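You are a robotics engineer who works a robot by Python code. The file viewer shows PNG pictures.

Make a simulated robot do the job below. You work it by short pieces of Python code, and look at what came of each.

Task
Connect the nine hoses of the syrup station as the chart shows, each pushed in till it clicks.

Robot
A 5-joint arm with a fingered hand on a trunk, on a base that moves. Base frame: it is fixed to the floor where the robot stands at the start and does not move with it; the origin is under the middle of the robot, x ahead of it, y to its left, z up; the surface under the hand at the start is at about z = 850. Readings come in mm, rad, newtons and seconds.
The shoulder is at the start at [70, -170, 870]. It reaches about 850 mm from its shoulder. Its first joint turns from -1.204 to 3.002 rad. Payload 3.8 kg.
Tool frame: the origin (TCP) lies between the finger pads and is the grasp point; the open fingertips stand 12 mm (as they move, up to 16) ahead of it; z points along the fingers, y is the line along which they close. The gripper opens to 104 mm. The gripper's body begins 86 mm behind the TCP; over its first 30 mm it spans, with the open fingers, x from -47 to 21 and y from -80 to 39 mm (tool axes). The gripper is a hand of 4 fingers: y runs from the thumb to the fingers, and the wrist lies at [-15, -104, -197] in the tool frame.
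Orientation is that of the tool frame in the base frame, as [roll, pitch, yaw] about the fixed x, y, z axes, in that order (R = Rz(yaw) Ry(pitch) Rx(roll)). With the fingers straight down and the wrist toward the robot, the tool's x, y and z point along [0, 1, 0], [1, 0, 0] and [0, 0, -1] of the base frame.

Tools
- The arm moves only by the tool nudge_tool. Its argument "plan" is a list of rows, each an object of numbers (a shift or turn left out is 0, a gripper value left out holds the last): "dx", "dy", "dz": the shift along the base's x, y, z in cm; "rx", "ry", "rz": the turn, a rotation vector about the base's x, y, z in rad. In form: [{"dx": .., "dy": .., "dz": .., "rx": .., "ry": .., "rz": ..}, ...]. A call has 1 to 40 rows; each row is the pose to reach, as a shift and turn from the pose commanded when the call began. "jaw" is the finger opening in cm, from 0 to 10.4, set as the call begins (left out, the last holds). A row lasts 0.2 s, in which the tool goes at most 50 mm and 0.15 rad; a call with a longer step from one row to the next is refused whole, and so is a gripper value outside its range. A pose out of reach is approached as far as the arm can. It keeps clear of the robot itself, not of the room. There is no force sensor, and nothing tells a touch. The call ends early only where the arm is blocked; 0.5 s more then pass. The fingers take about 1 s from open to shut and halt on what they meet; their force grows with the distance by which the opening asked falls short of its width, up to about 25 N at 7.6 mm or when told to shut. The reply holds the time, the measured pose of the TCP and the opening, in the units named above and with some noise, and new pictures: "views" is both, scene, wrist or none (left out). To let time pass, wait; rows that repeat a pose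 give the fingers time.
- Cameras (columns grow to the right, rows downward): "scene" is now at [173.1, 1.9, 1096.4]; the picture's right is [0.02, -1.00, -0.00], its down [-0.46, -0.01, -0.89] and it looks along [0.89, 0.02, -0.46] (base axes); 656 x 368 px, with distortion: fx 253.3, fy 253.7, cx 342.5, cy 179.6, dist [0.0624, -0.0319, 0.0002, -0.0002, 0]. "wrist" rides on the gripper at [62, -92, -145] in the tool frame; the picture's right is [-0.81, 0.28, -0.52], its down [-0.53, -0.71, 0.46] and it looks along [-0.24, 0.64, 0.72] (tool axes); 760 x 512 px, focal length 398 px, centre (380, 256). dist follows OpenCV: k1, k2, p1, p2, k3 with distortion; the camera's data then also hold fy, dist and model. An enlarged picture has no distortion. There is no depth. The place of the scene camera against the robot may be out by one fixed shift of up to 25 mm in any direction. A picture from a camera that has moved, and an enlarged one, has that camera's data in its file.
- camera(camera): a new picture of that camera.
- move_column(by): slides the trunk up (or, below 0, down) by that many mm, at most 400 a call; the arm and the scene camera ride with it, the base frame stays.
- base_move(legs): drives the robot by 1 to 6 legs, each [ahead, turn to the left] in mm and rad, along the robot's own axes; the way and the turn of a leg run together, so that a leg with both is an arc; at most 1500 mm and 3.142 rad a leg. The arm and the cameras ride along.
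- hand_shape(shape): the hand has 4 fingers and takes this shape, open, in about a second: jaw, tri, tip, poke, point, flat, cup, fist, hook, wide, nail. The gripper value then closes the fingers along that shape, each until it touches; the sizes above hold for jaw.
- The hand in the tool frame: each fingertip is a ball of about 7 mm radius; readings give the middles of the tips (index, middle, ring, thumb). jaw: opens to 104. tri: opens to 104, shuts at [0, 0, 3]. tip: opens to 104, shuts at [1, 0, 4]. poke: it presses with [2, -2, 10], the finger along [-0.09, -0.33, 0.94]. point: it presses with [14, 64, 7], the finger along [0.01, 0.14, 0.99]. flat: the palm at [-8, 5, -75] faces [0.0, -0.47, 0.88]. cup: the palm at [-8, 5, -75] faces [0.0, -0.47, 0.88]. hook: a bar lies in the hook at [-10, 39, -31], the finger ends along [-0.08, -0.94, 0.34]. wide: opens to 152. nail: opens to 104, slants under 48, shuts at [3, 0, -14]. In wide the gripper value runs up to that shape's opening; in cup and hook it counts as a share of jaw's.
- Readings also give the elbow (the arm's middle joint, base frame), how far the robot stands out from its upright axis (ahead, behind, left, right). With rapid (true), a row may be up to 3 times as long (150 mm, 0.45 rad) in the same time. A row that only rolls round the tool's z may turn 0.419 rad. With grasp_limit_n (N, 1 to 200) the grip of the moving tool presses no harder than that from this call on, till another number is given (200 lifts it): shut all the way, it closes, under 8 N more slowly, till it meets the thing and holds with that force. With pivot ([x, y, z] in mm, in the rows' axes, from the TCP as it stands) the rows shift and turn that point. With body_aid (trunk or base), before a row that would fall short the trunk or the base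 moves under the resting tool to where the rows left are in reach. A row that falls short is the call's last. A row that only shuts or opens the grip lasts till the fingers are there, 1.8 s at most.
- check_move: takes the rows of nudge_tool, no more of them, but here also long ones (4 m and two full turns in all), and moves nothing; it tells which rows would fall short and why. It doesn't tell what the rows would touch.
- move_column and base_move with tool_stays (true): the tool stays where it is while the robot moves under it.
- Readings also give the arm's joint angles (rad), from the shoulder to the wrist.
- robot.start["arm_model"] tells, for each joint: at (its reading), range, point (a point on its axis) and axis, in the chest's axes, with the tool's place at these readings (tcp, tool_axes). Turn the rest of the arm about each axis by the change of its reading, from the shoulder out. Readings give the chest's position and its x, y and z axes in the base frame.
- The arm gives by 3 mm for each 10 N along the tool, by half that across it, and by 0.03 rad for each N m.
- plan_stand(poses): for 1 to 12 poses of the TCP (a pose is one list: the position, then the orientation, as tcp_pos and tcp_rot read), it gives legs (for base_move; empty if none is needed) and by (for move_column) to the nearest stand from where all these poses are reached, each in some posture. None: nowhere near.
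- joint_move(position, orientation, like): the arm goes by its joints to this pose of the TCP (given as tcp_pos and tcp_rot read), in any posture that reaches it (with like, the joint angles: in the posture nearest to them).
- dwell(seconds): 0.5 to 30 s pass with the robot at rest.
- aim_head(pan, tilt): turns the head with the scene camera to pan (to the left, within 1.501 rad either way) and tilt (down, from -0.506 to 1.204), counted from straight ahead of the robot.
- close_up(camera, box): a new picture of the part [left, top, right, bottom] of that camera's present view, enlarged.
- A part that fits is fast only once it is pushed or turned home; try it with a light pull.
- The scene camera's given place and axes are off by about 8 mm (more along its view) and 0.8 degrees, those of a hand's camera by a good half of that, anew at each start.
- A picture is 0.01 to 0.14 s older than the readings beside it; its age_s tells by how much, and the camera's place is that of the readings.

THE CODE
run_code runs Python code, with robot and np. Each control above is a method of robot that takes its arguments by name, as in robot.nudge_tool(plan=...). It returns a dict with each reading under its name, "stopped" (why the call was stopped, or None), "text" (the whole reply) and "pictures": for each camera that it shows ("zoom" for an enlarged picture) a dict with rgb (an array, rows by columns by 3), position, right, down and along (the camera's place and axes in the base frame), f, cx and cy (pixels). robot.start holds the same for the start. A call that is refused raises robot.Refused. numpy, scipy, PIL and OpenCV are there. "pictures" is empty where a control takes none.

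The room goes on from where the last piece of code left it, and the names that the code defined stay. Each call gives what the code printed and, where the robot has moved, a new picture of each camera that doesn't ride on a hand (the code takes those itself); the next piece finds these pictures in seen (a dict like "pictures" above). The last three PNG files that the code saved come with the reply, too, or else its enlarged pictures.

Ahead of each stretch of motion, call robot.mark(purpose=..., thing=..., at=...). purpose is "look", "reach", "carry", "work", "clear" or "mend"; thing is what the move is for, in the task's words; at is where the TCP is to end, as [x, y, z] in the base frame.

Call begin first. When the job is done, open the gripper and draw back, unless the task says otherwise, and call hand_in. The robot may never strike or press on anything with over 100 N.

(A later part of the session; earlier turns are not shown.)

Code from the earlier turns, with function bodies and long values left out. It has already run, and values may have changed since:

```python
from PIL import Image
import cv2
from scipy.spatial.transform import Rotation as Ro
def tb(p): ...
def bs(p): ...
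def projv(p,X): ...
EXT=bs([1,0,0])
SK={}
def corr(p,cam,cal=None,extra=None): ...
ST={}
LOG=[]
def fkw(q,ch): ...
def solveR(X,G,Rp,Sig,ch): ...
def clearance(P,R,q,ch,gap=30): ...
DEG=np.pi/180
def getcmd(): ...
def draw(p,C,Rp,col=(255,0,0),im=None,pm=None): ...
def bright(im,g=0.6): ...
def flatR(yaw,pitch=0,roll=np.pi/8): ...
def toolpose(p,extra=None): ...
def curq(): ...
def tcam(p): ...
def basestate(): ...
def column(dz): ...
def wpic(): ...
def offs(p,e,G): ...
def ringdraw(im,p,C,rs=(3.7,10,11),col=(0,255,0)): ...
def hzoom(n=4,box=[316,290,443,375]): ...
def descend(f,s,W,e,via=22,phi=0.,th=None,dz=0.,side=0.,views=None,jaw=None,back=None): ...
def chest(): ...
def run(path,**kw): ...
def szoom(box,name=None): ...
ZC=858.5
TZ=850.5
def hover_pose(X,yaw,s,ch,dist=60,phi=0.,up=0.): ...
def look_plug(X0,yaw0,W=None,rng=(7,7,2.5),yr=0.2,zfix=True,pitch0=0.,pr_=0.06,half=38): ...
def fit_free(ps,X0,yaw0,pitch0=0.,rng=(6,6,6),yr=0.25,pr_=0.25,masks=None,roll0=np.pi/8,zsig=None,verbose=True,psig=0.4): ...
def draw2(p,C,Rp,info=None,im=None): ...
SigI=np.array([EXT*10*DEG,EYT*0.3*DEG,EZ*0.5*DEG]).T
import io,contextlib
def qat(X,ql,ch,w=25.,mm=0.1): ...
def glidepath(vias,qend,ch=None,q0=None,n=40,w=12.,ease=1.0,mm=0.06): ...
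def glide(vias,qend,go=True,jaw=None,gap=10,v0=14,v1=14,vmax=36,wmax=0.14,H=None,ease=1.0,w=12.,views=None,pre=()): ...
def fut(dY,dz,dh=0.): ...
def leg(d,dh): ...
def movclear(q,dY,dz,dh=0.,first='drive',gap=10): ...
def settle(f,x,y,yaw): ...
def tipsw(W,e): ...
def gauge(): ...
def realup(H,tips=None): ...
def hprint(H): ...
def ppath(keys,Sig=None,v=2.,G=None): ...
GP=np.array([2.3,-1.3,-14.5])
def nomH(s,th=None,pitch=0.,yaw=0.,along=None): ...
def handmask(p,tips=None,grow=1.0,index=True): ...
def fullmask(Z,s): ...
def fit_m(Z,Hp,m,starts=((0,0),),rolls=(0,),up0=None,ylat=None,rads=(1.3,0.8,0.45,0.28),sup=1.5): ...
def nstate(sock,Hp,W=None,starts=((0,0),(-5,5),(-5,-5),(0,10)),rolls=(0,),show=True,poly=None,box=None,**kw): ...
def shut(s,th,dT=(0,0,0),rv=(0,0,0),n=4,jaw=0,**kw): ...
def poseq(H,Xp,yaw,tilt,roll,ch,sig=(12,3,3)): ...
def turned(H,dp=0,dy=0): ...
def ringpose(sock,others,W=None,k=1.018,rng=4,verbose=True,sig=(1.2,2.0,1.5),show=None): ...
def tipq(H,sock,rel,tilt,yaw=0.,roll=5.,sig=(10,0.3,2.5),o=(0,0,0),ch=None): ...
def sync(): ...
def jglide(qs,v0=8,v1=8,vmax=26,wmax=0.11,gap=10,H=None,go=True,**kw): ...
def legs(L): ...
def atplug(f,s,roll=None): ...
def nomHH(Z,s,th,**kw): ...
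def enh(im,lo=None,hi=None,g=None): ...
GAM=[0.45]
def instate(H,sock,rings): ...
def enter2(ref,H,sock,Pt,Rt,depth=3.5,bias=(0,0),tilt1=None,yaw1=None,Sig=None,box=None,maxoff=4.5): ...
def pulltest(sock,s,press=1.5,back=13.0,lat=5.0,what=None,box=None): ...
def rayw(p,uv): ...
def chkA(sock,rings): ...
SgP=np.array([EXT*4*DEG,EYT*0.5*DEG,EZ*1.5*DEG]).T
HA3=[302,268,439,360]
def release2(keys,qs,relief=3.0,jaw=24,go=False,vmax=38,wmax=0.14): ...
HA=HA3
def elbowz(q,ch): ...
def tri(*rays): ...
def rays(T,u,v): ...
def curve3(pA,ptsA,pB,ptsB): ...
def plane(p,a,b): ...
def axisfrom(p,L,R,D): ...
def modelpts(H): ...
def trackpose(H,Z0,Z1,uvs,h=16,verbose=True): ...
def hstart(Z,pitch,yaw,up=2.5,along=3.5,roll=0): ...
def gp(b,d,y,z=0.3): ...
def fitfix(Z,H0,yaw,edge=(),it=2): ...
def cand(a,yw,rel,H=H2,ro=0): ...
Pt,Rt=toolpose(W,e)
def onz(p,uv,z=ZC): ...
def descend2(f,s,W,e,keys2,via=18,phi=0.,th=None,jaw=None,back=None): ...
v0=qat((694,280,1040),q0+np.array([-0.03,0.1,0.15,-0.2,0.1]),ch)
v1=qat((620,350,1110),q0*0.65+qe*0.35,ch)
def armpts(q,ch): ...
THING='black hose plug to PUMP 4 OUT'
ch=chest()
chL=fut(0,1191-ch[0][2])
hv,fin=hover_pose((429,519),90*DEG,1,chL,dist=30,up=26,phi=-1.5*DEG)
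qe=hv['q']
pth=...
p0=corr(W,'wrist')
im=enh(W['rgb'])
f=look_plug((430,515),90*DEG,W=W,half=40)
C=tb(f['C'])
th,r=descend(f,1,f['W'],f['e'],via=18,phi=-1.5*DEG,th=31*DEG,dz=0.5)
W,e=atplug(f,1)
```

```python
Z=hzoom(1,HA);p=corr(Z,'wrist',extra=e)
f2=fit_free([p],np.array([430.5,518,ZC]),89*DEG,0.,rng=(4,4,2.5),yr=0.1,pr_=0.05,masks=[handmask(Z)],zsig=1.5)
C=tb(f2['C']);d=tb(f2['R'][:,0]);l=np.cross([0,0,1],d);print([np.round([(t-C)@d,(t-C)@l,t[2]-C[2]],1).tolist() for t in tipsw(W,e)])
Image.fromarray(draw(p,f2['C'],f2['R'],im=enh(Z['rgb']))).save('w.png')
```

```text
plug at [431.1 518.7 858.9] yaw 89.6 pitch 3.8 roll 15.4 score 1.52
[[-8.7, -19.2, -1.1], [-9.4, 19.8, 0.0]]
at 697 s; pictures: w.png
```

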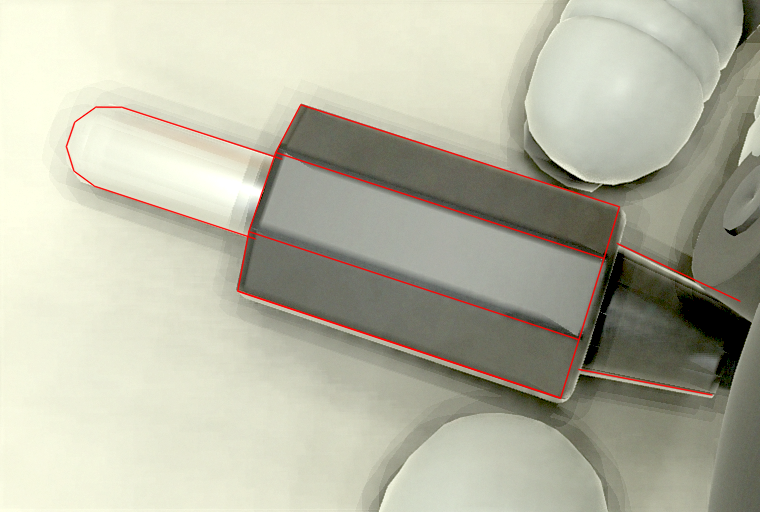

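```python
Z=shut(1,th,dT=(0,2.6,0.2))
m=fullmask(Z,1);H0=fit_m(Z,nomHH(Z,1,th),m,((0,0),(-4,4),(-4,-4)),(0,20));hprint(H0);realup(H0)
Image.fromarray(np.hstack([draw2(tcam(Z),H0['C'],H0['R'],H0['info'],im=enh(Z['rgb'])),enh(Z['rgb'])])).save('w.png')
```

```text
u [-0.3 -0.   0.2]
t 698.3 tcp [430.9 516.8 844.8] err [-0.3 -1.2 -0. ] [ 0. -2. -0.] gap 10.1 trunk+0 stopped: None
   push 1 N, side lean -0.1
tips [[4.5, 10.7, -12.7], [2.8, -12.5, -16.8]] gap 10.1
merits [np.float64(7.4), np.float64(7.3), np.float64(7.0), np.float64(4.3), np.float64(3.2), np.float64(2.7)]
in hand: along,side,up [ 5.97 -0.21  0.34] pitch,yaw,roll [-4.7  2.2 -5.7] merit 7.4 tip [33.9 -2.2  0.5]
tips rel. plug (along, side, up): index [ -3.7 -11.7  -0.5] thumb [-6.1 11.7  2.4]
at 698 s; pictures: scene, w.png
```

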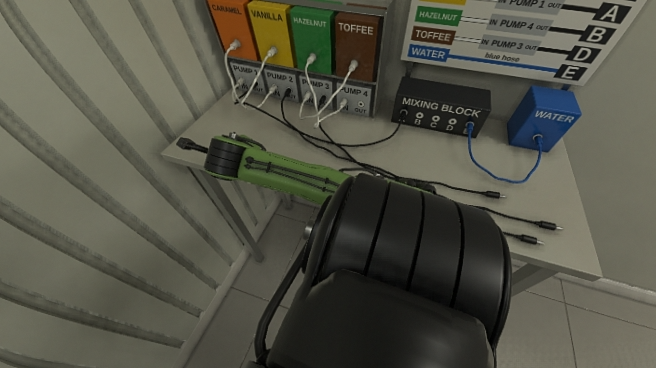

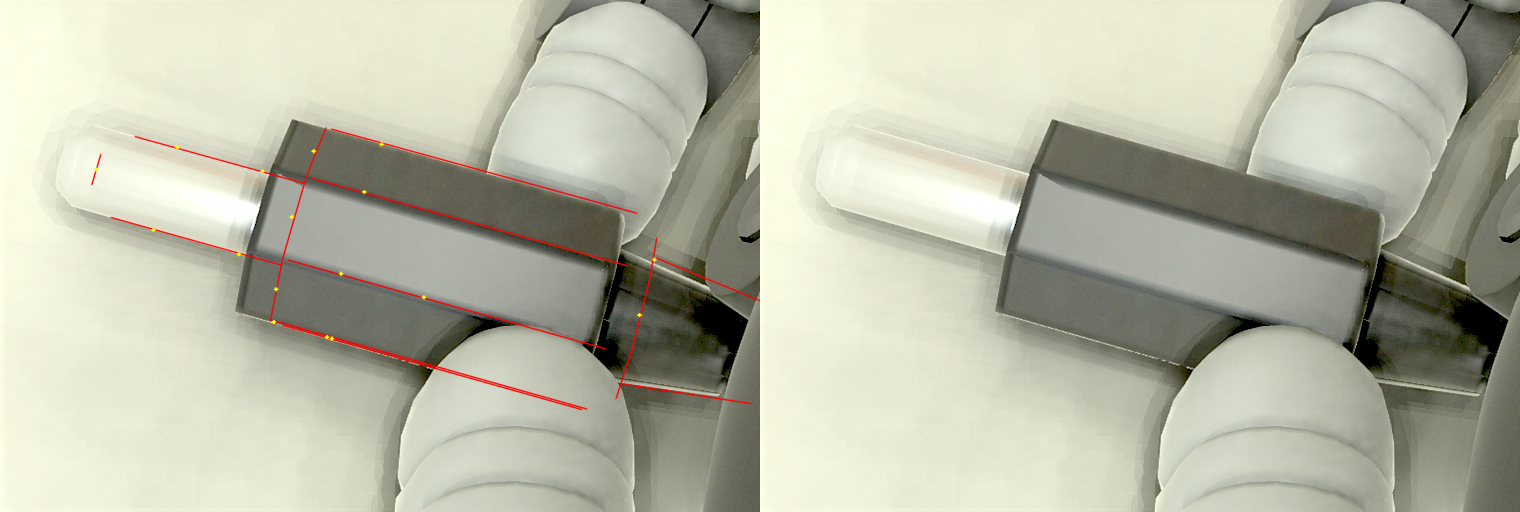

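```python
H0=fit_m(Z,nomHH(Z,1,th,along=8.6,pitch=-3,yaw=2),m,((0,0),(-3,2),(3,-2)),(-6,));hprint(H0);realup(H0)
Image.fromarray(draw2(tcam(Z),H0['C'],H0['R'],H0['info'],im=enh(Z['rgb']))).save('w.png')
X,Y,h=basestate();print(X,Y,h)
for Yc in (-200,-215,-230):
    c2=fut(Yc-Y,0);print(Yc)
    tipq(turned(H0,-4,0),'P4O',(-12,0,1),6,roll=27,ch=c2);tipq(H0,'P4O',(20,0,0),3,roll=27,ch=c2)
for l in LOG:
    if isinstance(l,dict) and 452<l['t']<480:print(round(l['t']),tb(l['P']).round(0),np.round(l['q'],2),tb(l['CP']).round(0))
```

```text
merits [np.float64(13.3), np.float64(12.9), np.float64(12.9)]
in hand: along,side,up [8.52 0.39 1.2 ] pitch,yaw,roll [-5.6  2.4 -5.1] merit 13.3 tip [36.7 -2.9  0.6]
tips rel. plug (along, side, up): index [ -6.4 -12.1  -1. ] thumb [-8.6 11.2  1.9]
-19.095586196253542 10.605710151680139 0.001573896160207422
-200
tip (-12, 0, 1) roll 22 tilt 6.0 yaw -0.1 theta 26 [ 0.9   0.83  0.6  -1.69  2.67] m 0.32 (14.2, 'thIP', 'bootP4I')
tip (20, 0, 0) roll 28 tilt 3.0 yaw 0.0 theta 27 [ 1.02  0.86  0.4  -1.49  2.65] m 0.35 (1.1, 'cuff', 'boottof')
-215
tip (-12, 0, 1) roll 25 tilt 6.0 yaw -0.1 theta 26 [ 0.95  0.81  0.56 -1.63  2.68] m 0.32 (16.1, 'thIP', 'bootP4I')
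none
-230
tip (-12, 0, 1) roll 28 tilt 6.0 yaw 0.0 theta 26 [ 0.99  0.8   0.5  -1.56  2.68] m 0.32 (18.2, 'thIP', 'bootP4I')
none
453 [714. 371. 880.] [ 0.56  0.87  0.61 -1.62  2.71] [ -15.   47. 1288.]
457 [442. 606. 991.] [ 0.31  0.66  1.79 -1.58  1.62] [ -18.   47. 1290.]
459 [441. 581. 991.] [ 0.31  0.66  1.78 -1.58  1.62] [ -17.   23. 1290.]
460 [442. 582. 893.] [ 0.31  0.66  1.78 -1.58  1.62] [ -17.   20. 1190.]
462 [436. 595. 844.] [ 0.26  0.62  1.68 -1.36  1.62] [ -17.   20. 1190.]
463 [437. 595. 845.] [ 0.24  0.62  1.69 -1.35  1.65] [ -17.   20. 1190.]
469 [685. 494. 877.] [ 0.99  0.82  0.51 -1.61  2.69] [ -19.   19. 1188.]
470 [696. 498. 881.] [ 0.99  0.82  0.49 -1.55  2.73] [ -19.   19. 1188.]
471 [702. 494. 879.] [ 0.99  0.83  0.48 -1.53  2.7 ] [ -19.   19. 1188.]
474 [718. 497. 880.] [ 0.93  0.84  0.54 -1.47  2.72] [ -19.   21. 1187.]
474 [719. 496. 882.] [ 0.92  0.84  0.55 -1.47  2.71] [ -20.   22. 1190.]
475 [717. 496. 882.] [ 0.92  0.85  0.54 -1.46  2.72] [ -21.   22. 1187.]
476 [716. 495. 882.] [ 0.89  0.84  0.61 -1.52  2.72] [ -17.   23. 1188.]
at 698 s; pictures: w.png
```

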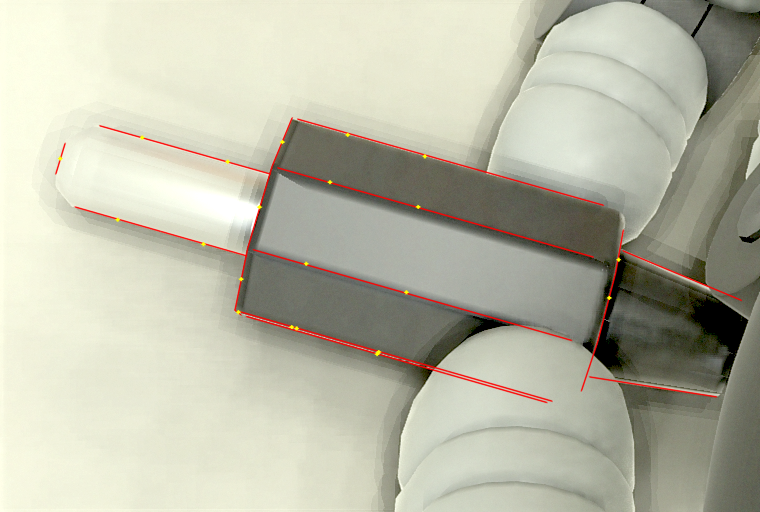

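```python
Hf=nomH(1,31*DEG,pitch=0,along=8);ch=chest()
for Yc in (-205,-212,-220):
    c2=fut(Yc-Y,0);print(Yc,tb(c2[0]).round(0))
    tipq(turned(H0,-2,0),'P4O',(-12,0,1),6,roll=27,ch=c2);tipq(Hf,'P4O',(22,0,0),0,roll=27,ch=c2)
for X_,yw in (((475,490,925),70),((480,480,935),60),((490,490,925),65)):
    q1=poseq(H0,X_,yw,6,5,ch,sig=(12,4,8))
S=robot.camera(camera='scene')['pictures']['scene'];S['hd']=ST['xyh'][2];pS=corr(S,'scene')
z=szoom([270,50,420,150],'z.png');pz=corr(z,'scene')
W=wpic();Image.fromarray(enh(W['rgb'])).save('w.png')
```

```text
-205 [ -17. -206. 1193.]
tip (-12, 0, 1) roll 23 tilt 6.0 yaw -0.1 theta 28 [ 0.88  0.82  0.64 -1.67  2.71] m 0.29 (14.9, 'thIP', 'bootP4I')
tip (22, 0, 0) roll 29 tilt 0.0 yaw 0.1 theta 31 [ 0.95  0.85  0.5  -1.5   2.72] m 0.28 (5.5, 'heel', 'boottof')
-212 [ -17. -213. 1193.]
tip (-12, 0, 1) roll 24 tilt 6.0 yaw -0.1 theta 28 [ 0.9   0.82  0.61 -1.65  2.71] m 0.29 (15.8, 'thIP', 'bootP4I')
none
-220 [ -17. -221. 1193.]
tip (-12, 0, 1) roll 26 tilt 6.0 yaw -0.0 theta 28 [ 0.92  0.81  0.59 -1.62  2.72] m 0.29 (16.8, 'thIP', 'bootP4I')
none
(475, 490, 925) roll 2 tilt 6 yaw 69 [ 0.26  0.76  1.89 -1.94  2.04] m 0.07 (47.6, 'elbow', 'table')
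(480, 480, 935) roll 4 tilt 6 yaw 60 [ 0.31  0.76  1.87 -2.05  2.14] m -0.05 (51.9, 'elbow', 'table')
(490, 490, 925) roll 3 tilt 6 yaw 65 [ 0.29  0.77  1.83 -1.95  2.08] m 0.06 (51.8, 'elbow', 'table')
at 698 s; pictures: z.png, w.png
```

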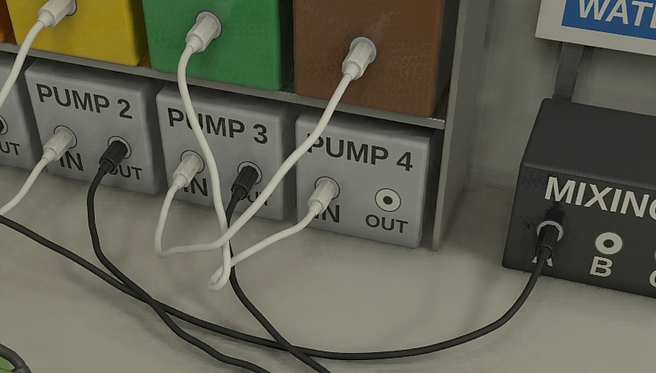

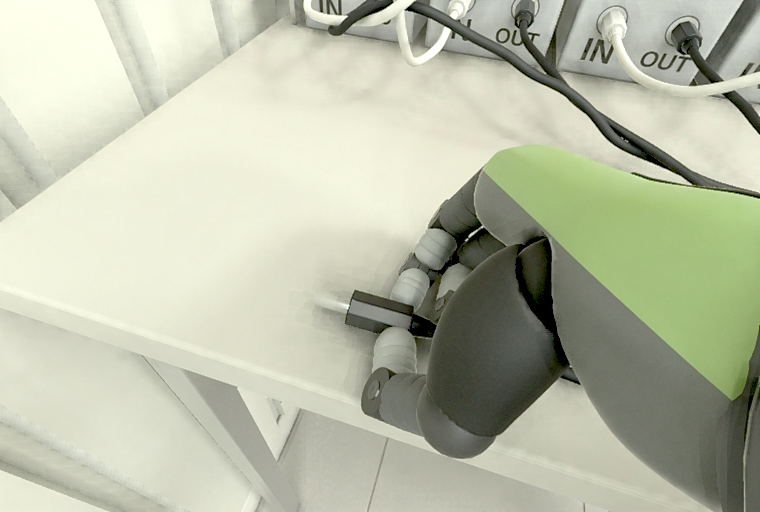

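```python
c2=fut(-212-Y,0)
for ro in (29,31,33):tipq(Hf,'P4O',(22,0,0),0,roll=ro,ch=c2)
qe=tipq(turned(H0,-2,0),'P4O',(-14,0,1),6,roll=27,ch=c2,o=(0.3,-1.8,0.5))
q0=curq();q1=qat((470,480,922),np.array([0.2,0.75,1.9,-1.8,1.95]),ch,mm=0.15);P1,R1=fkw(q1,ch);print(q1.round(2),tb(P1+R1@GP).round(0),tb(R1@H0['e']).round(2),tb(R1[:,1]).round(2),movclear(q1,-212-Y,0))
qa=qat((432,508,880),q0*0.7+q1*0.3,ch)
jglide([qa,q1],go=False,H=H0)
dense=glidepath([np.array([560,225,925]),np.array([630,238,908])],qe['q'],c2,q0=q1)
for s_ in dense[::max(1,len(dense)//12)]:print(tb(s_['P']+s_['R']@GP).round(0),s_['q'].round(2),tb(s_['R']@H0['e']).round(2),clearance(s_['P'],s_['R'],s_['q'],c2,10))
```

```text
tip (22, 0, 0) roll 30 tilt 0.0 yaw 0.1 theta 31 [ 0.97  0.85  0.47 -1.47  2.73] m 0.27 (7.3, 'heel', 'boottof')
tip (22, 0, 0) roll 30 tilt 0.0 yaw -0.0 theta 31 [ 0.97  0.85  0.47 -1.47  2.73] m 0.27 (7.3, 'heel', 'boottof')
tip (22, 0, 0) roll 30 tilt 0.0 yaw -0.1 theta 31 [ 0.97  0.85  0.47 -1.46  2.73] m 0.27 (7.3, 'heel', 'boottof')
tip (-14, 0, 1) roll 24 tilt 6.0 yaw -0.1 theta 28 [ 0.9   0.81  0.62 -1.65  2.72] m 0.29 (14.2, 'thIP', 'bootP4I')
[ 0.16  0.81  1.98 -1.86  1.94] [470. 480. 922.] [0.18 0.98 0.07] [ 0.97 -0.23  0.07] (50.9, 'elbow', 'table')
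rows 7 min clear (8.7, 'thDist', 'table') min margin 0.15
   [430. 512. 862.] [ 0.09  0.69  1.91 -1.57  1.83] [-0.05  0.99  0.1 ]
   [438. 503. 889.] [ 0.12  0.73  1.96 -1.69  1.88] [0.04 0.99 0.1 ]
   [462. 486. 915.] [ 0.15  0.79  1.98 -1.82  1.93] [0.15 0.99 0.08]
   [470. 480. 922.] [ 0.16  0.81  1.98 -1.86  1.94] [0.18 0.98 0.07]
every row is in reach
[471. 258. 922.] [ 0.16  0.81  1.98 -1.86  1.94] [0.18 0.98 0.07] (50.9, 'elbow', 'table')
[487. 248. 923.] [ 0.17  0.83  1.94 -1.92  2.01] [0.29 0.95 0.07] (55.7, 'elbow', 'table')
[502. 239. 924.] [ 0.18  0.85  1.91 -1.95  2.08] [0.38 0.92 0.08] (60.8, 'elbow', 'table')
[518. 233. 925.] [ 0.17  0.87  1.88 -1.95  2.15] [0.44 0.89 0.11] (66.4, 'elbow', 'table')
[534. 228. 925.] [ 0.17  0.89  1.84 -1.95  2.21] [0.51 0.85 0.14] (69.9, 'thDist', 'table')
[551. 226. 925.] [ 0.19  0.89  1.78 -1.95  2.28] [0.58 0.8  0.17] (70.3, 'thDist', 'table')
[567. 226. 924.] [ 0.23  0.89  1.71 -1.95  2.34] [0.65 0.73 0.2 ] (70.5, 'ringPIP', 'table')
[583. 228. 922.] [ 0.29  0.88  1.61 -1.95  2.39] [0.74 0.65 0.2 ] (66.7, 'ringPIP', 'table')
[599. 231. 917.] [ 0.38  0.86  1.47 -1.95  2.44] [0.82 0.54 0.19] (61.7, 'ringPIP', 'table')
[616. 235. 912.] [ 0.51  0.83  1.29 -1.95  2.49] [0.9  0.41 0.14] (56.7, 'idxDIP', 'table')
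[631. 238. 908.] [ 0.7   0.81  1.01 -1.94  2.53] [0.97 0.24 0.04] (50.8, 'idxDIP', 'table')
[647. 242. 903.] [ 0.77  0.81  0.87 -1.86  2.59] [0.99 0.15 0.04] (35.8, 'thIP', 'bootP4I')
[663. 247. 898.] [ 0.84  0.81  0.74 -1.76  2.65] [1.   0.08 0.05] (21.9, 'thIP', 'bootP4I')
[678. 251. 892.] [ 0.9   0.81  0.62 -1.65  2.72] [1.   0.01 0.07] (14.1, 'thIP', 'bootP4I')
at 698 s; pictures: scene
```

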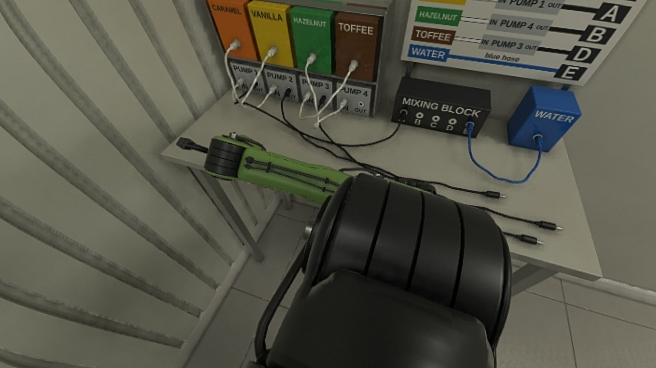

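```python
robot.mark(purpose='carry',thing=THING,at=[float(v) for v in qe['P']])
jglide([qa,q1],H=H0);gauge()
leg(-213-Y,0);sync()
Z1=hzoom(1,HA);W=wpic()
Image.fromarray(np.hstack([enh(W['rgb']),draw2(tcam(Z1),H0['C'],H0['R'],None,im=enh(Z1['rgb']))])).save('w.png')
```

```text
rows 7 min clear (8.7, 'thDist', 'table') min margin 0.15
t 700.7 tcp [473.7 483.5 908. ] err [ 0.2 -1.2 -0.1] [ 0. -6.  3.] gap 9.6 trunk+0 stopped: None
   push 0 N, side lean 0.0
tips [[4.5, 10.7, -12.7], [2.8, -12.5, -16.8]] gap 9.6
t 702.8 base [ -17.578 -214.761    0.005] tcp [473.3 257.4 909. ] tcp-cmd (array([-0.1, -2.2,  0.3]), array([ 1., -3.,  2.])) gap 9.6 None
cmd drift [ 0.5 -0.9 -0.1]
at 703 s; pictures: scene, w.png
```

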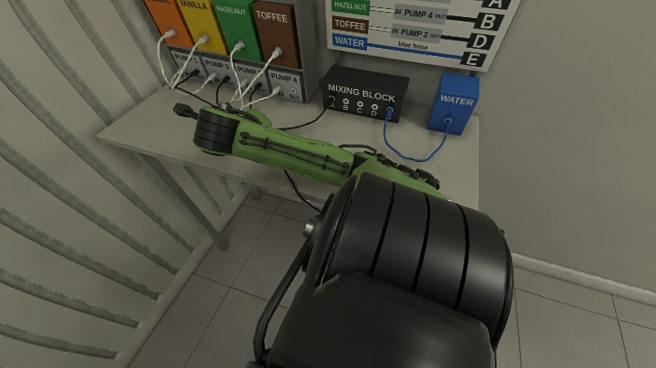

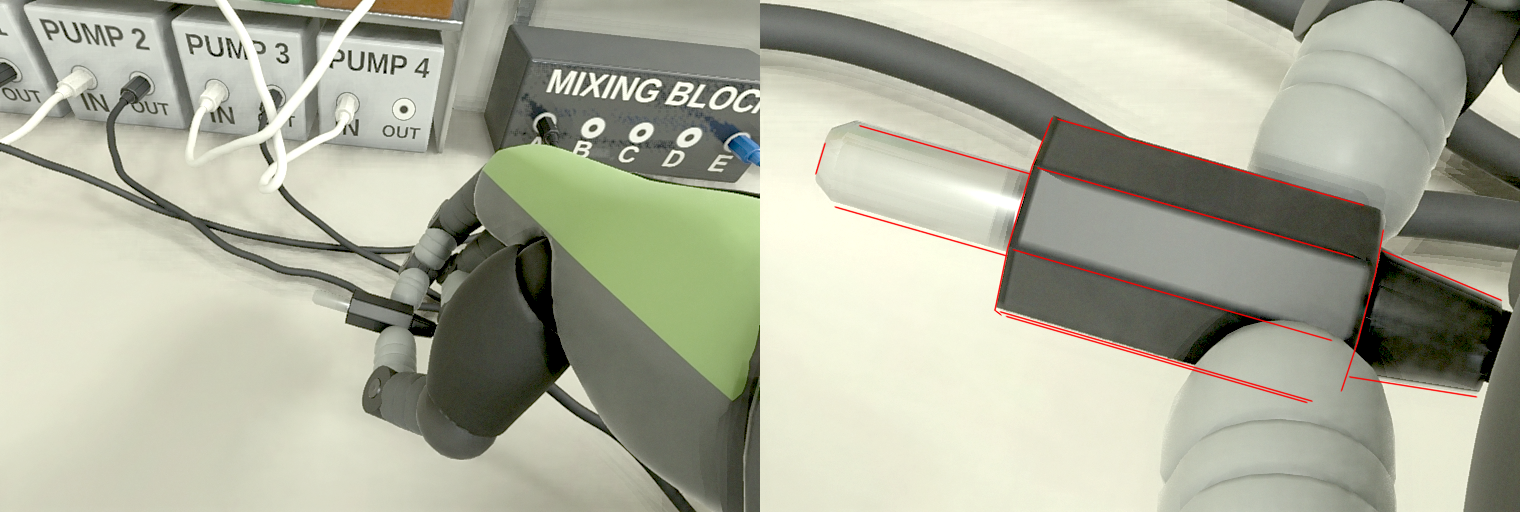

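```python
qe=tipq(turned(H0,-1,0),'P4O',(-13,0,1),6,roll=27,o=(0.3,-1.8,0.5))
glide([np.array([560,228,925]),np.array([630,240,908])],qe['q'],H=H0,v0=12,v1=10,vmax=30,wmax=0.12);gauge()
s=nstate('P4O',H0,box=HA3,starts=((0,0),(-5,3),(-5,-4)),rolls=(0,))
```

```text
tip (-13, 0, 1) roll 25 tilt 6.0 yaw -0.0 theta 29 [ 0.89  0.81  0.63 -1.64  2.73] m 0.27 (14.7, 'thIP', 'bootP4I')
rows 14 min clear (14.6, 'thIP', 'bootP4I') min margin 0.06
t 706.2 tcp [684.6 255.  879. ] err [ 0.5 -0.8 -0.1] [-1. -1. -3.] gap 9.5 trunk+0 stopped: None
   push 0 N, side lean 0.0
tips [[4.5, 10.7, -12.7], [2.3, -13.4, -15.4]] gap 9.5
merits [np.float64(8.7), np.float64(4.5), np.float64(4.1)]
in hand: along,side,up [8.78 0.69 1.46] pitch,yaw,roll [-7.9  6.9 -7.6] merit 8.7 tip [37.3 -5.5 -0.6]
tips rel. plug (along, side, up): index [ -7.7 -11.9  -0.9] thumb [-7.8 12.4  0.4]
tip rel socket [-13.2   1.1   3. ] yaw 3.4 tilt 9.2 tool-cmd [ 0.  -2.7  0.6] rings ['P4O'] extra [-0.7  0.6 -2.3  0.  -1.4 -0.4]
at 708 s; pictures: scene, w.png
```

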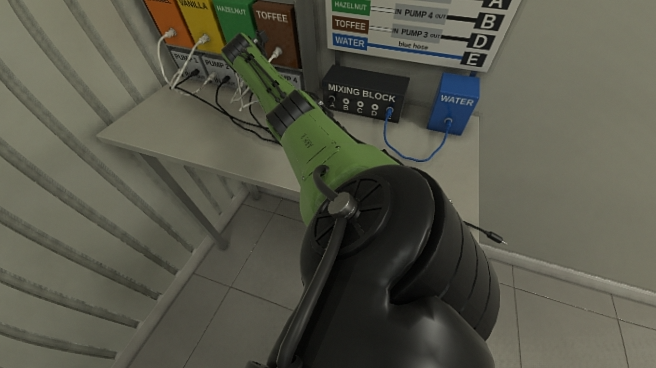

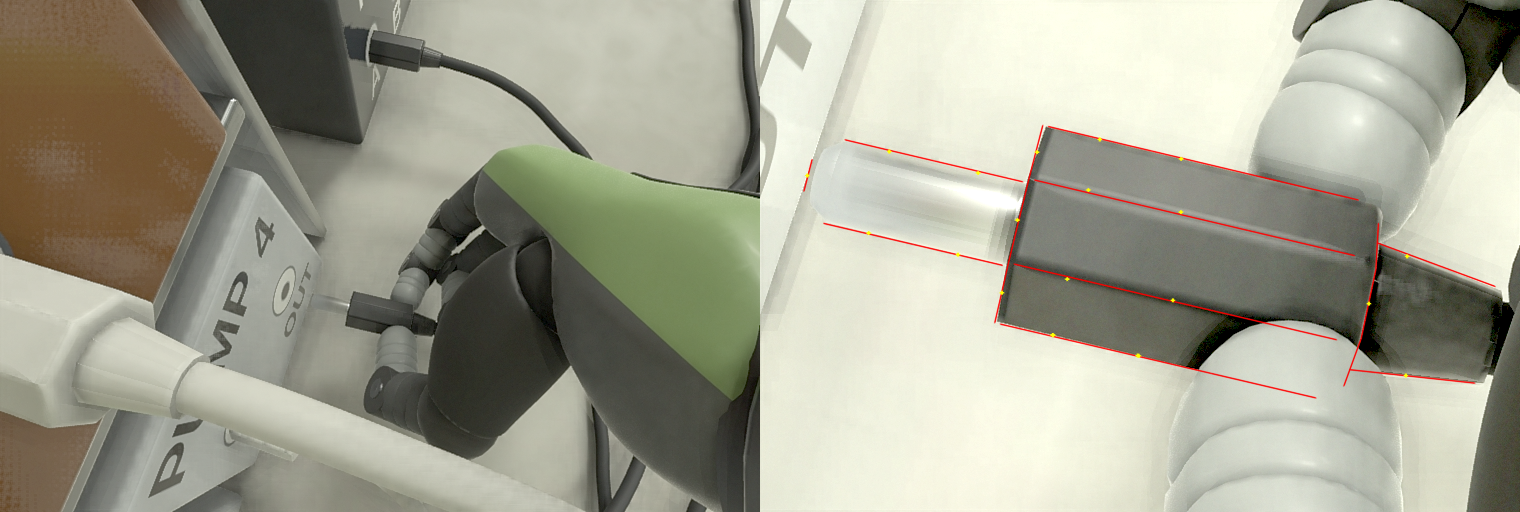

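```python
S=robot.camera(camera='scene')['pictures']['scene'];S['hd']=ST['xyh'][2];pS=corr(S,'scene')
z=szoom([410,160,560,260]);pz=corr(z,'scene');im=np.ascontiguousarray(bright(z['rgb'],0.7))
for X_ in [(432,-205),(480,-248),(531,-142)]:draw(pz,bs([X_[0],X_[1],ZC]),flatR(-90*DEG),im=im)
for a,b in [((392,-335),(730,-335)),((392,-335),(392,0))]:
    uv=projv(pz,np.array([bs([a[0],a[1],TZ]),bs([b[0],b[1],TZ])]));cv2.line(im,tuple(int(v) for v in uv[0]),tuple(int(v) for v in uv[1]),(0,255,0),1)
Image.fromarray(im).save('z.png')
print(onz(pS,(497,237)),armpts(curq(),chest()),tb(pS['position']))
```

```text
[ 411.834 -370.776  858.5  ] [[152.0, -146.0, 1192.0], [397.0, 57.0, 1070.0], [576.0, 279.0, 1074.0]] [  76.297 -129.389 1360.969]
at 708 s; pictures: z.png
```

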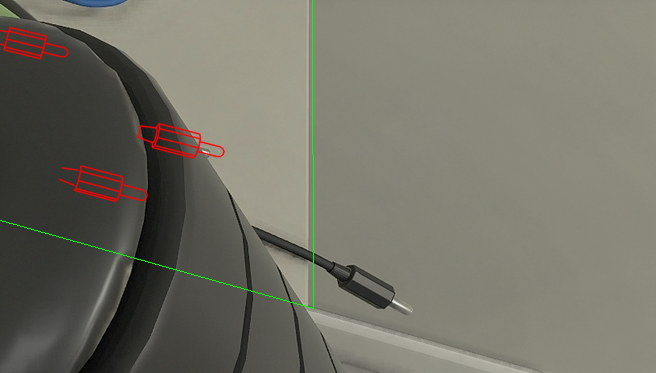

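```python
H=s['H']
run(ppath([((9.2,-1.1,-2.8),(0,2.5,-2.0),3.5)],G=H['tip'],Sig=SgP));gauge()
s=nstate('P4O',H,box=HA3,starts=((0,0),(-3,2),(3,-2)),rolls=(0,))
W,e,scs=ringpose('P4O',['A']);Pt,Rt=toolpose(W,e);H=s['H'];print('tip',tb(Pt+Rt@H['tip']-SK['P4O']).round(1),tb(Pt-getcmd()[0]).round(1))
```

```text
Traceback (most recent call last):
  File "code532", line 2, in <module>
    run(ppath([((9.2,-1.1,-2.8),(0,2.5,-2.0),3.5)],G=H['tip'],Sig=SgP));gauge()
        ~~~~~^^^^^^^^^^^^^^^^^^^^^^^^^^^^^^^^^^^^^^^^^^^^^^^^^^^^^^^^^
  File "code231", line 8, in ppath
    path+=retime(dense,vmax=vv,wmax=0.05,ease=False);prev=(dT,rv)
          ~~~~~~^^^^^^^^^^^^^^^^^^^^^^^^^^^^^^^^^^^^
  File "code23", line 26, in retime
    ds=[max(np.linalg.norm(b['P']-a['P'])/b.get('v',vmax),np.linalg.norm(Ro.from_matrix(b['R']@a['R'].T).as_rotvec())/wmax,np.abs(b['q']-a['q']).max()/0.16) for a,b in zip(dense,dense[1:])]
                           ~^^^^^
TypeError: 'NoneType' object is not subscriptable
at 708 s; pictures: none, as the robot has not moved
```

```python
Pc,Rc=getcmd();X0=Pc+Rc@H['tip']
for dT,rv in [((9.2,-1.1,-2.8),(0,0,0)),((9.2,-1.1,-2.8),(0,2.5,0)),((9.2,-1.1,-2.8),(3,2.5,-2)),((9.2,-1.1,-2.8),(0,0,-2)),((17,-1.1,-2.8),(3,2.5,-2))]:
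    for nm_,Sg in (('P',SgP),('I',SigI)):
        q=solveR(X0+bs(dT),H['tip'],Ro.from_rotvec(bs(rv)*DEG).as_matrix()@Rc,Sg,chest())
        print(dT,rv,nm_,None if q is None else (q['u'].round(2),q['q'].round(2),clearance(q['P'],q['R'],q['q'],chest(),10)))
```

```text
(9.2, -1.1, -2.8) (0, 0, 0) P (array([0.32, 0.  , 0.08]), array([ 0.92,  0.82,  0.57, -1.58,  2.72]), (14.2, 'thIP', 'bootP4I'))
(9.2, -1.1, -2.8) (0, 0, 0) I (array([0.14, 0.  , 0.  ]), array([ 0.92,  0.82,  0.56, -1.58,  2.73]), (14.2, 'thIP', 'bootP4I'))
(9.2, -1.1, -2.8) (0, 2.5, 0) P (array([ 0.36, -0.01,  0.08]), array([ 0.98,  0.82,  0.49, -1.57,  2.69]), (15.6, 'thIP', 'bootP4I'))
(9.2, -1.1, -2.8) (0, 2.5, 0) I (array([ 0.15, -0.  ,  0.  ]), array([ 0.98,  0.82,  0.49, -1.57,  2.69]), (15.6, 'thIP', 'bootP4I'))
(9.2, -1.1, -2.8) (3, 2.5, -2) P (array([-0.04,  0.  , -0.01]), array([ 1.  ,  0.82,  0.47, -1.56,  2.73]), (15.3, 'thIP', 'bootP4I'))
(9.2, -1.1, -2.8) (3, 2.5, -2) I (array([-0.02,  0.  , -0.  ]), array([ 1.  ,  0.82,  0.47, -1.56,  2.73]), (15.3, 'thIP', 'bootP4I'))
(9.2, -1.1, -2.8) (0, 0, -2) P (array([ 0.62, -0.  ,  0.15]), array([ 0.94,  0.82,  0.54, -1.57,  2.76]), (13.9, 'thIP', 'bootP4I'))
(9.2, -1.1, -2.8) (0, 0, -2) I (array([ 0.26, -0.  ,  0.01]), array([ 0.94,  0.82,  0.54, -1.57,  2.76]), (13.9, 'thIP', 'bootP4I'))
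(17, -1.1, -2.8) (3, 2.5, -2) P (array([ 0.32, -0.01,  0.08]), array([ 1.03,  0.83,  0.41, -1.5 ,  2.72]), (12.2, 'heel', 'boottof'))
(17, -1.1, -2.8) (3, 2.5, -2) I (array([ 0.14, -0.  ,  0.  ]), array([ 1.03,  0.83,  0.41, -1.5 ,  2.72]), (12.2, 'heel', 'boottof'))
at 708 s; pictures: none, as the robot has not moved
```

```python
run(ppath([((9.2,-1.1,-2.8),(2.5,1.5,-2.0),3.5)],G=H['tip'],Sig=SgP));gauge()
s=nstate('P4O',H,box=HA3,starts=((0,0),(-3,2),(3,-2)),rolls=(0,))
W,e,scs=ringpose('P4O',['A']);Pt,Rt=toolpose(W,e);H=s['H'];print('tip',tb(Pt+Rt@H['tip']-SK['P4O']).round(1),tb(Pt-getcmd()[0]).round(1))
```

```text
rows 3 u [ 0.05 -0.    0.01] q [ 0.98  0.82  0.5  -1.56  2.74] (14.7, 'thIP', 'bootP4I')
t 709.4 tcp [692.7 257.3 877.4] err [-0.2  0.5  0. ] [-0. -1.  2.] gap 9.5 trunk+0 stopped: None
   push -1 N, side lean 0.1
tips [[4.5, 10.7, -12.7], [2.3, -13.4, -15.4]] gap 9.5
merits [np.float64(10.7), np.float64(8.1), np.float64(5.3)]
in hand: along,side,up [8.7  0.88 1.63] pitch,yaw,roll [-8.1  7.5 -9.5] merit 10.7 tip [37.3 -6.  -0.9]
tips rel. plug (along, side, up): index [ -7.8 -12.   -1. ] thumb [-7.6 12.3  0.2]
tip rel socket [-3.7  2.7 -0.1] yaw 1.5 tilt 8.3 tool-cmd [ 0.4 -0.3 -0.3] rings [] extra [-0.4  0.8  0.2  0.1  0.4  0.1]
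ring offset [-0.62  1.28 -0.18] {'P4O': 0.33, 'A': 0.0}
tip [-3.   1.1 -0.1] [ 1.1 -1.9 -0.2]
at 709 s; pictures: scene, w.png
```

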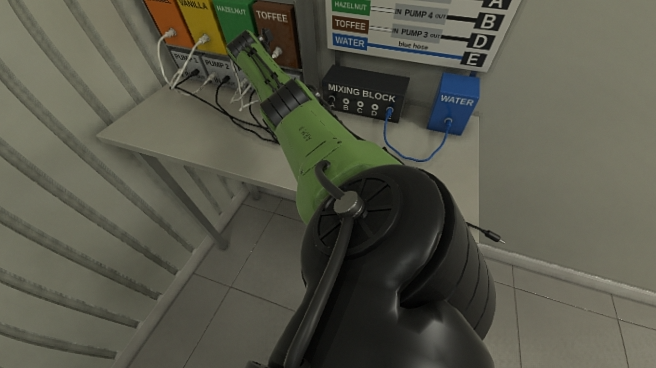

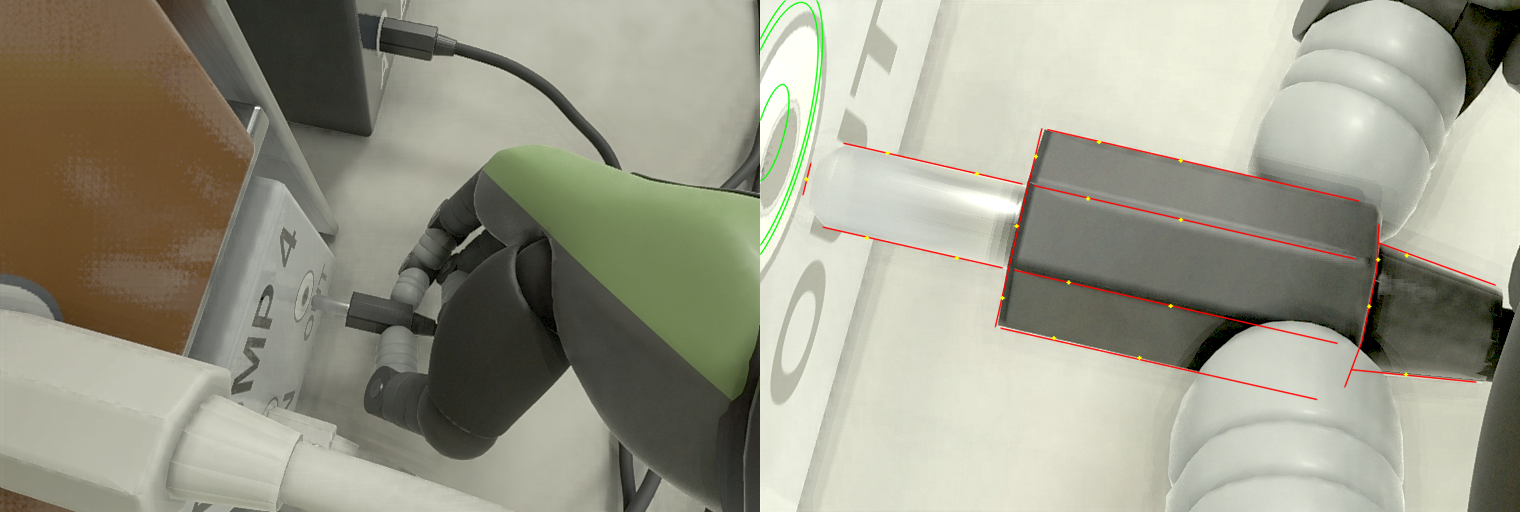

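```python
ref=dict(Z=s['Z'],front=[(285,132),(240,322)])
H,ok=enter2(ref,H,'P4O',Pt,Rt,Sig=SigI,box=HA3)
Z1,W,e=instate(H,'P4O',['P4O','A']);print(curq().round(2))
```

```text
tip [-3.   1.1 -0.1] axis [1.5 8.3]
rows 4 u [ 0.1 -0.   0. ] q [ 1.    0.83  0.45 -1.52  2.73] (13.9, 'thIP', 'plugP4I')
t 710.6 tcp [700.5 255.4 877.8] err [ 1.1 -0.6  0.3] [2. 2. 0.] gap 9.5 trunk+0 stopped: None
   push 4 N, side lean -0.0
tips [[4.5, 10.7, -12.7], [2.3, -13.4, -15.4]] gap 9.5
lean [-0.6  -0.05]
ring offset [ 0.61  0.23 -1.82] {'P4O': 0.26, 'A': 0.05}
tip [3.5 0.2 1.1] axis [1.5 8.1] GP [-34.   -0.4  -4.4] tool-cmd [ 1.  -1.8  1.1] theta 28
[ 0.98  0.83  0.47 -1.53  2.74]
at 711 s; pictures: scene, w.png
```

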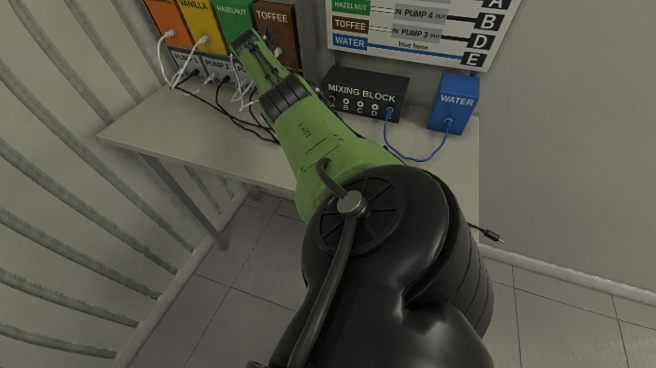

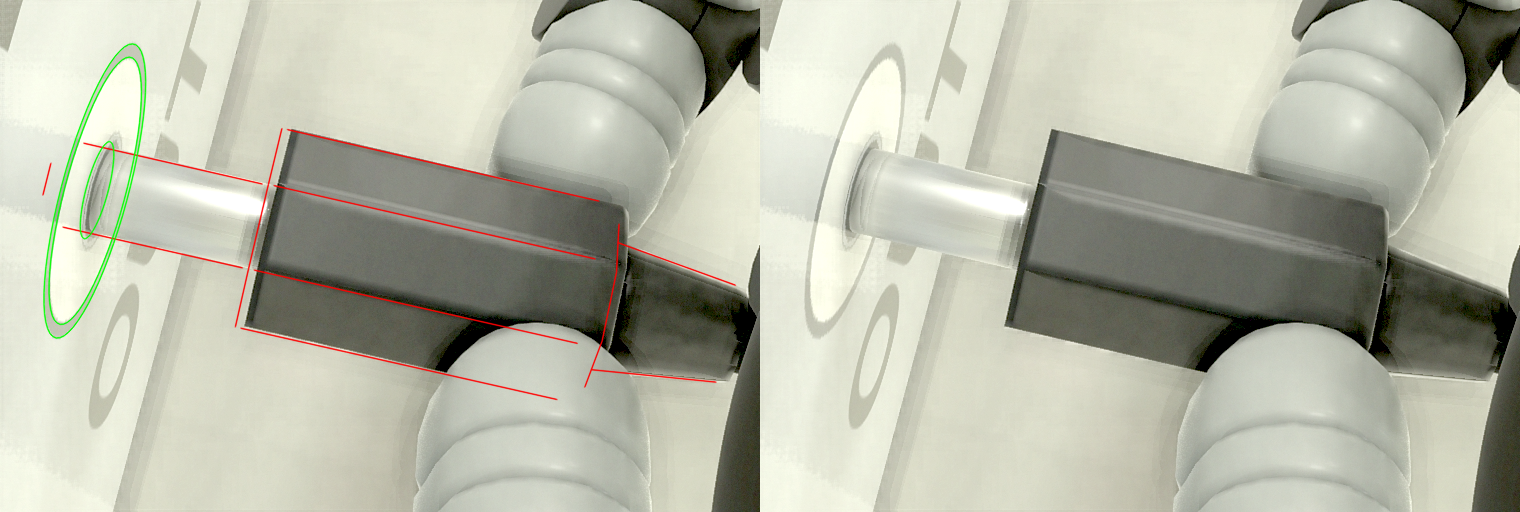

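```python
pth=ppath([((1.5,-0.2,3.2),(1,-1.2,0),2.2),((6,-0.5,4.5),(2,-2.5,0),2.5),((19.5,-1.8,4.5),(4,-4,0),2.5)],Sig=SigI)
print('theta',np.arcsin(pth[-1]['R'][:,2]@EXT)/DEG)
run(pth);gauge();W,e=chkA('P4O',['P4O','A'])
```

```text
rows 11 u [-0.2   0.   -0.01] q [ 0.96  0.85  0.47 -1.45  2.75] (9.3, 'cuff', 'boottof')
theta 31.749834055919166
t 713.4 tcp [711.9 255.3 882.7] err [-7.8  0.7  0.1] [-5.  5. -4.] gap 9.9 trunk+0 stopped: None
   push 24 N, side lean 0.2
tips [[2.8, 11.6, -15.0], [-1.8, -12.2, -17.3]] gap 9.9
ring offset [0.46 0.02 0.66] {'P4O': 0.24, 'A': 0.05}
GP [-23.6  -0.9   0.6] tool-cmd [-8.1 -0.6  1.4]
at 713 s; pictures: scene, w.png
```

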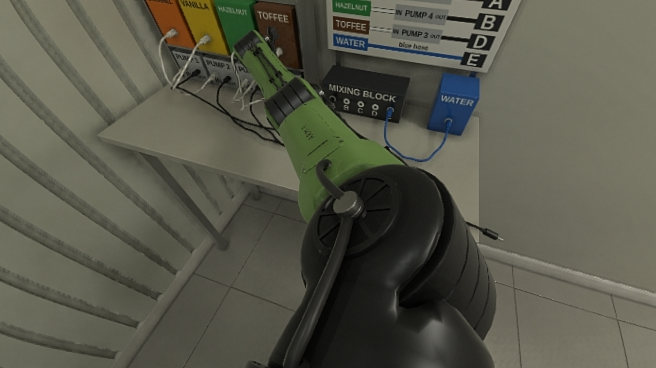

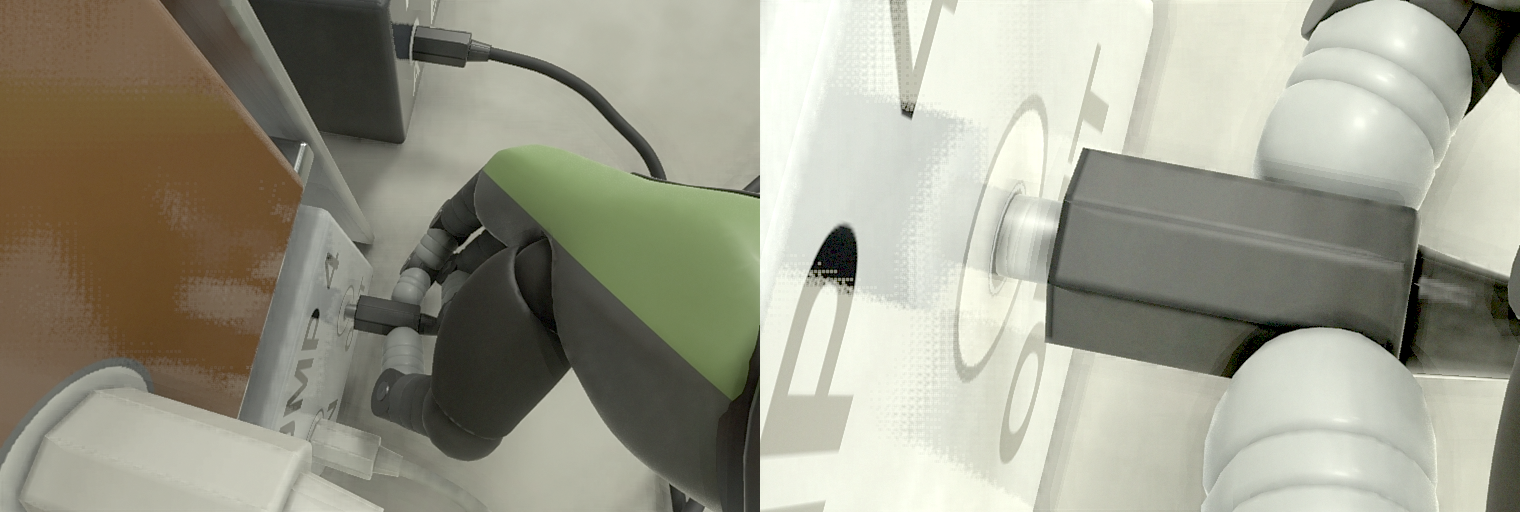

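```python
Z=hzoom(1,HA);Pt,Rt=toolpose(W,e);m=fullmask(Z,1)
Hn=fit_m(Z,nomHH(Z,1,th,along=5.8,pitch=2,yaw=8),m,((0,0),(-4,3),(4,-3),(4,4)),(-8,));hprint(Hn);realup(Hn)
print('tip',tb(Pt+Rt@Hn['tip']-SK['P4O']).round(1),'axis',(np.arcsin(tb(Rt@Hn['e'])[1:])/DEG).round(1),'C',tb(Pt+Rt@Hn['C']-SK['P4O']).round(1),'cam',tb(W['position']-SK['tof']).round(1))
p=corr(Z,'wrist',extra=e)
im=draw(p,SK['P4O']+EXT*(11-29),flatR(0,0,0.3),im=enh(Z['rgb']));ringdraw(im,p,SK['P4O'],rs=(3.7,10.18,11.2))
Image.fromarray(np.hstack([draw2(tcam(Z),Hn['C'],Hn['R'],Hn['info'],im=enh(Z['rgb'])),im])).save('w.png')
szoom([215,15,335,115],'z.png');
```

```text
merits [np.float64(7.4), np.float64(7.4), np.float64(6.8), np.float64(4.5)]
in hand: along,side,up [ 5.05  0.6  -0.28] pitch,yaw,roll [2.2 6.5 3.5] merit 7.4 tip [30.9 -5.2  3.6]
tips rel. plug (along, side, up): index [ -6.4 -12.9   0.7] thumb [-8.8 11.4  0.3]
tip [10.3  2.5  2. ] axis [5.5 2.5] C [-18.5  -0.3   0.7] cam [-39.4 -20.4  49.7]
at 713 s; pictures: w.png, z.png
```

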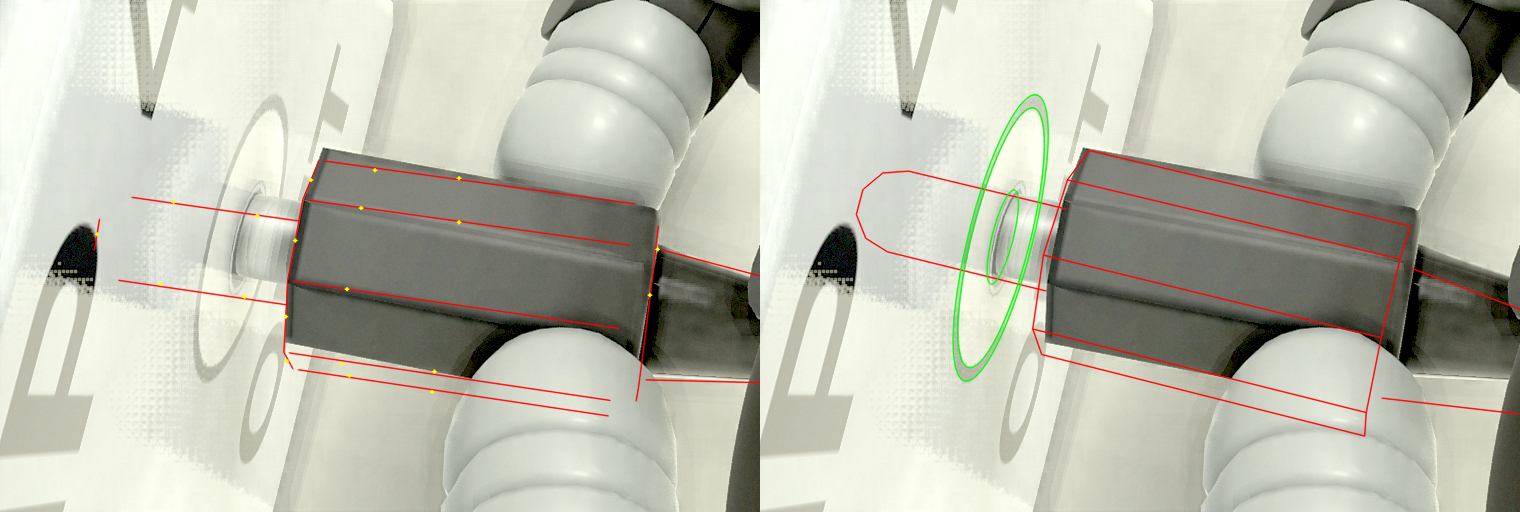

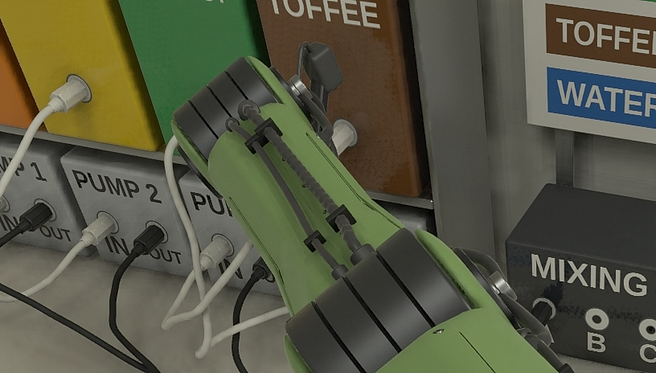

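```python
run(ppath([((0,2.2,-0.3),(0,0,0),2.2),((2.0,2.8,-0.3),(0,0,0),2.0)],Sig=SigI));gauge();W,e=chkA('P4O',['P4O','A'])
```

```text
rows 4 u [ 0.16 -0.    0.  ] q [ 0.99  0.85  0.43 -1.41  2.75] (7.4, 'thDist', 'rack')
t 714.5 tcp [716.  258.1 882.9] err [-5.8  0.3  0.4] [-10.   4.  -6.] gap 10.0 trunk+0 stopped: None
   push 22 N, side lean -0.4
tips [[2.8, 11.6, -15.0], [-0.4, -12.4, -17.1]] gap 10.0
ring offset [-0.21  0.25  0.14] {'P4O': 0.16, 'A': 0.04}
GP [-18.1   0.7  -0.8] tool-cmd [-4.6 -1.9  0.4]
at 714 s; pictures: scene, w.png
```

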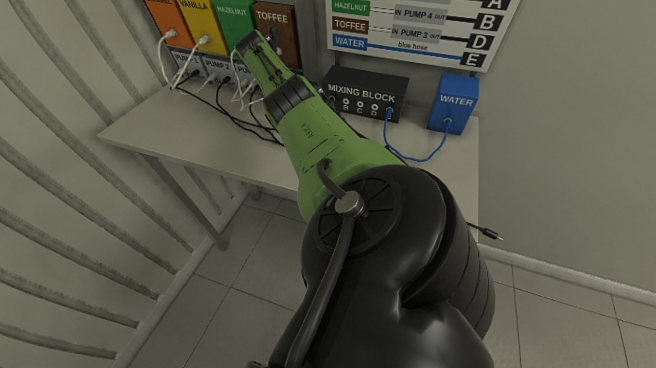

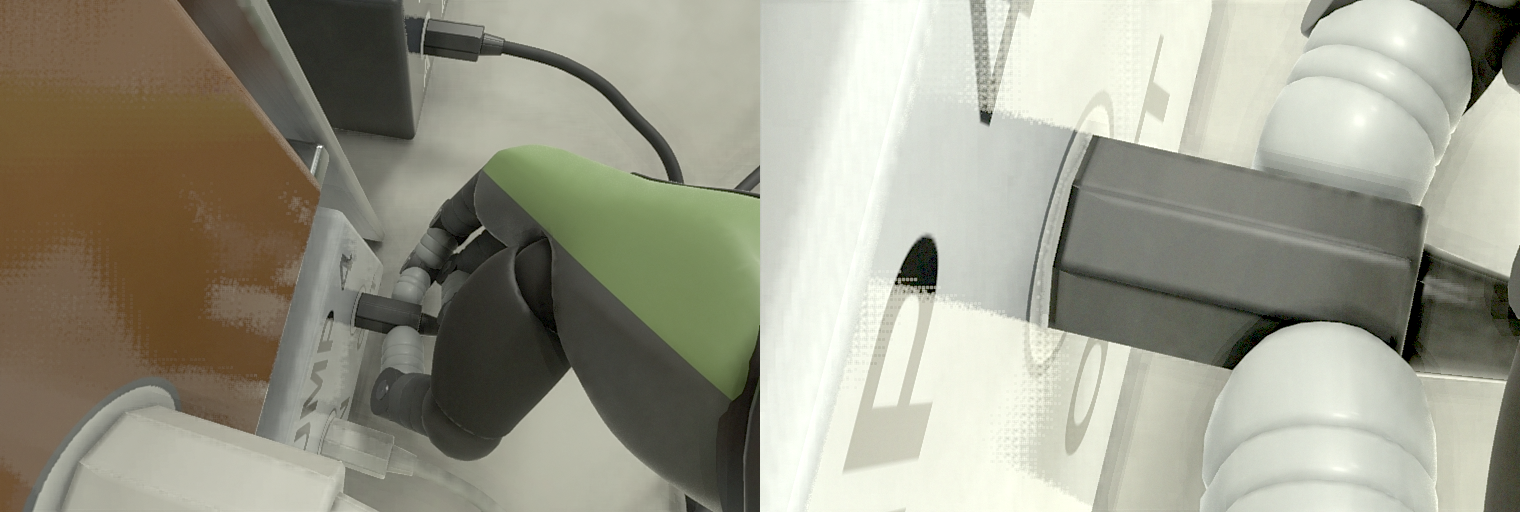

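```python
pulltest('P4O',1,press=0,back=12.0,lat=-0.5)
```

```text
rows 4 u [-0.26  0.   -0.01] q [ 0.94  0.83  0.54 -1.51  2.77] (9.2, 'heel', 'boottof')
t 715.6 tcp [712.4 256.9 883.2] err [2.6 0.2 1. ] [ 4. -2. -2.] gap 8.6 trunk+0 stopped: None
   push -8 N, side lean 0.6
tips [[3.9, 10.9, -14.1], [2.1, -13.0, -16.4]] gap 8.6
at 716 s; pictures: scene, z.png
```

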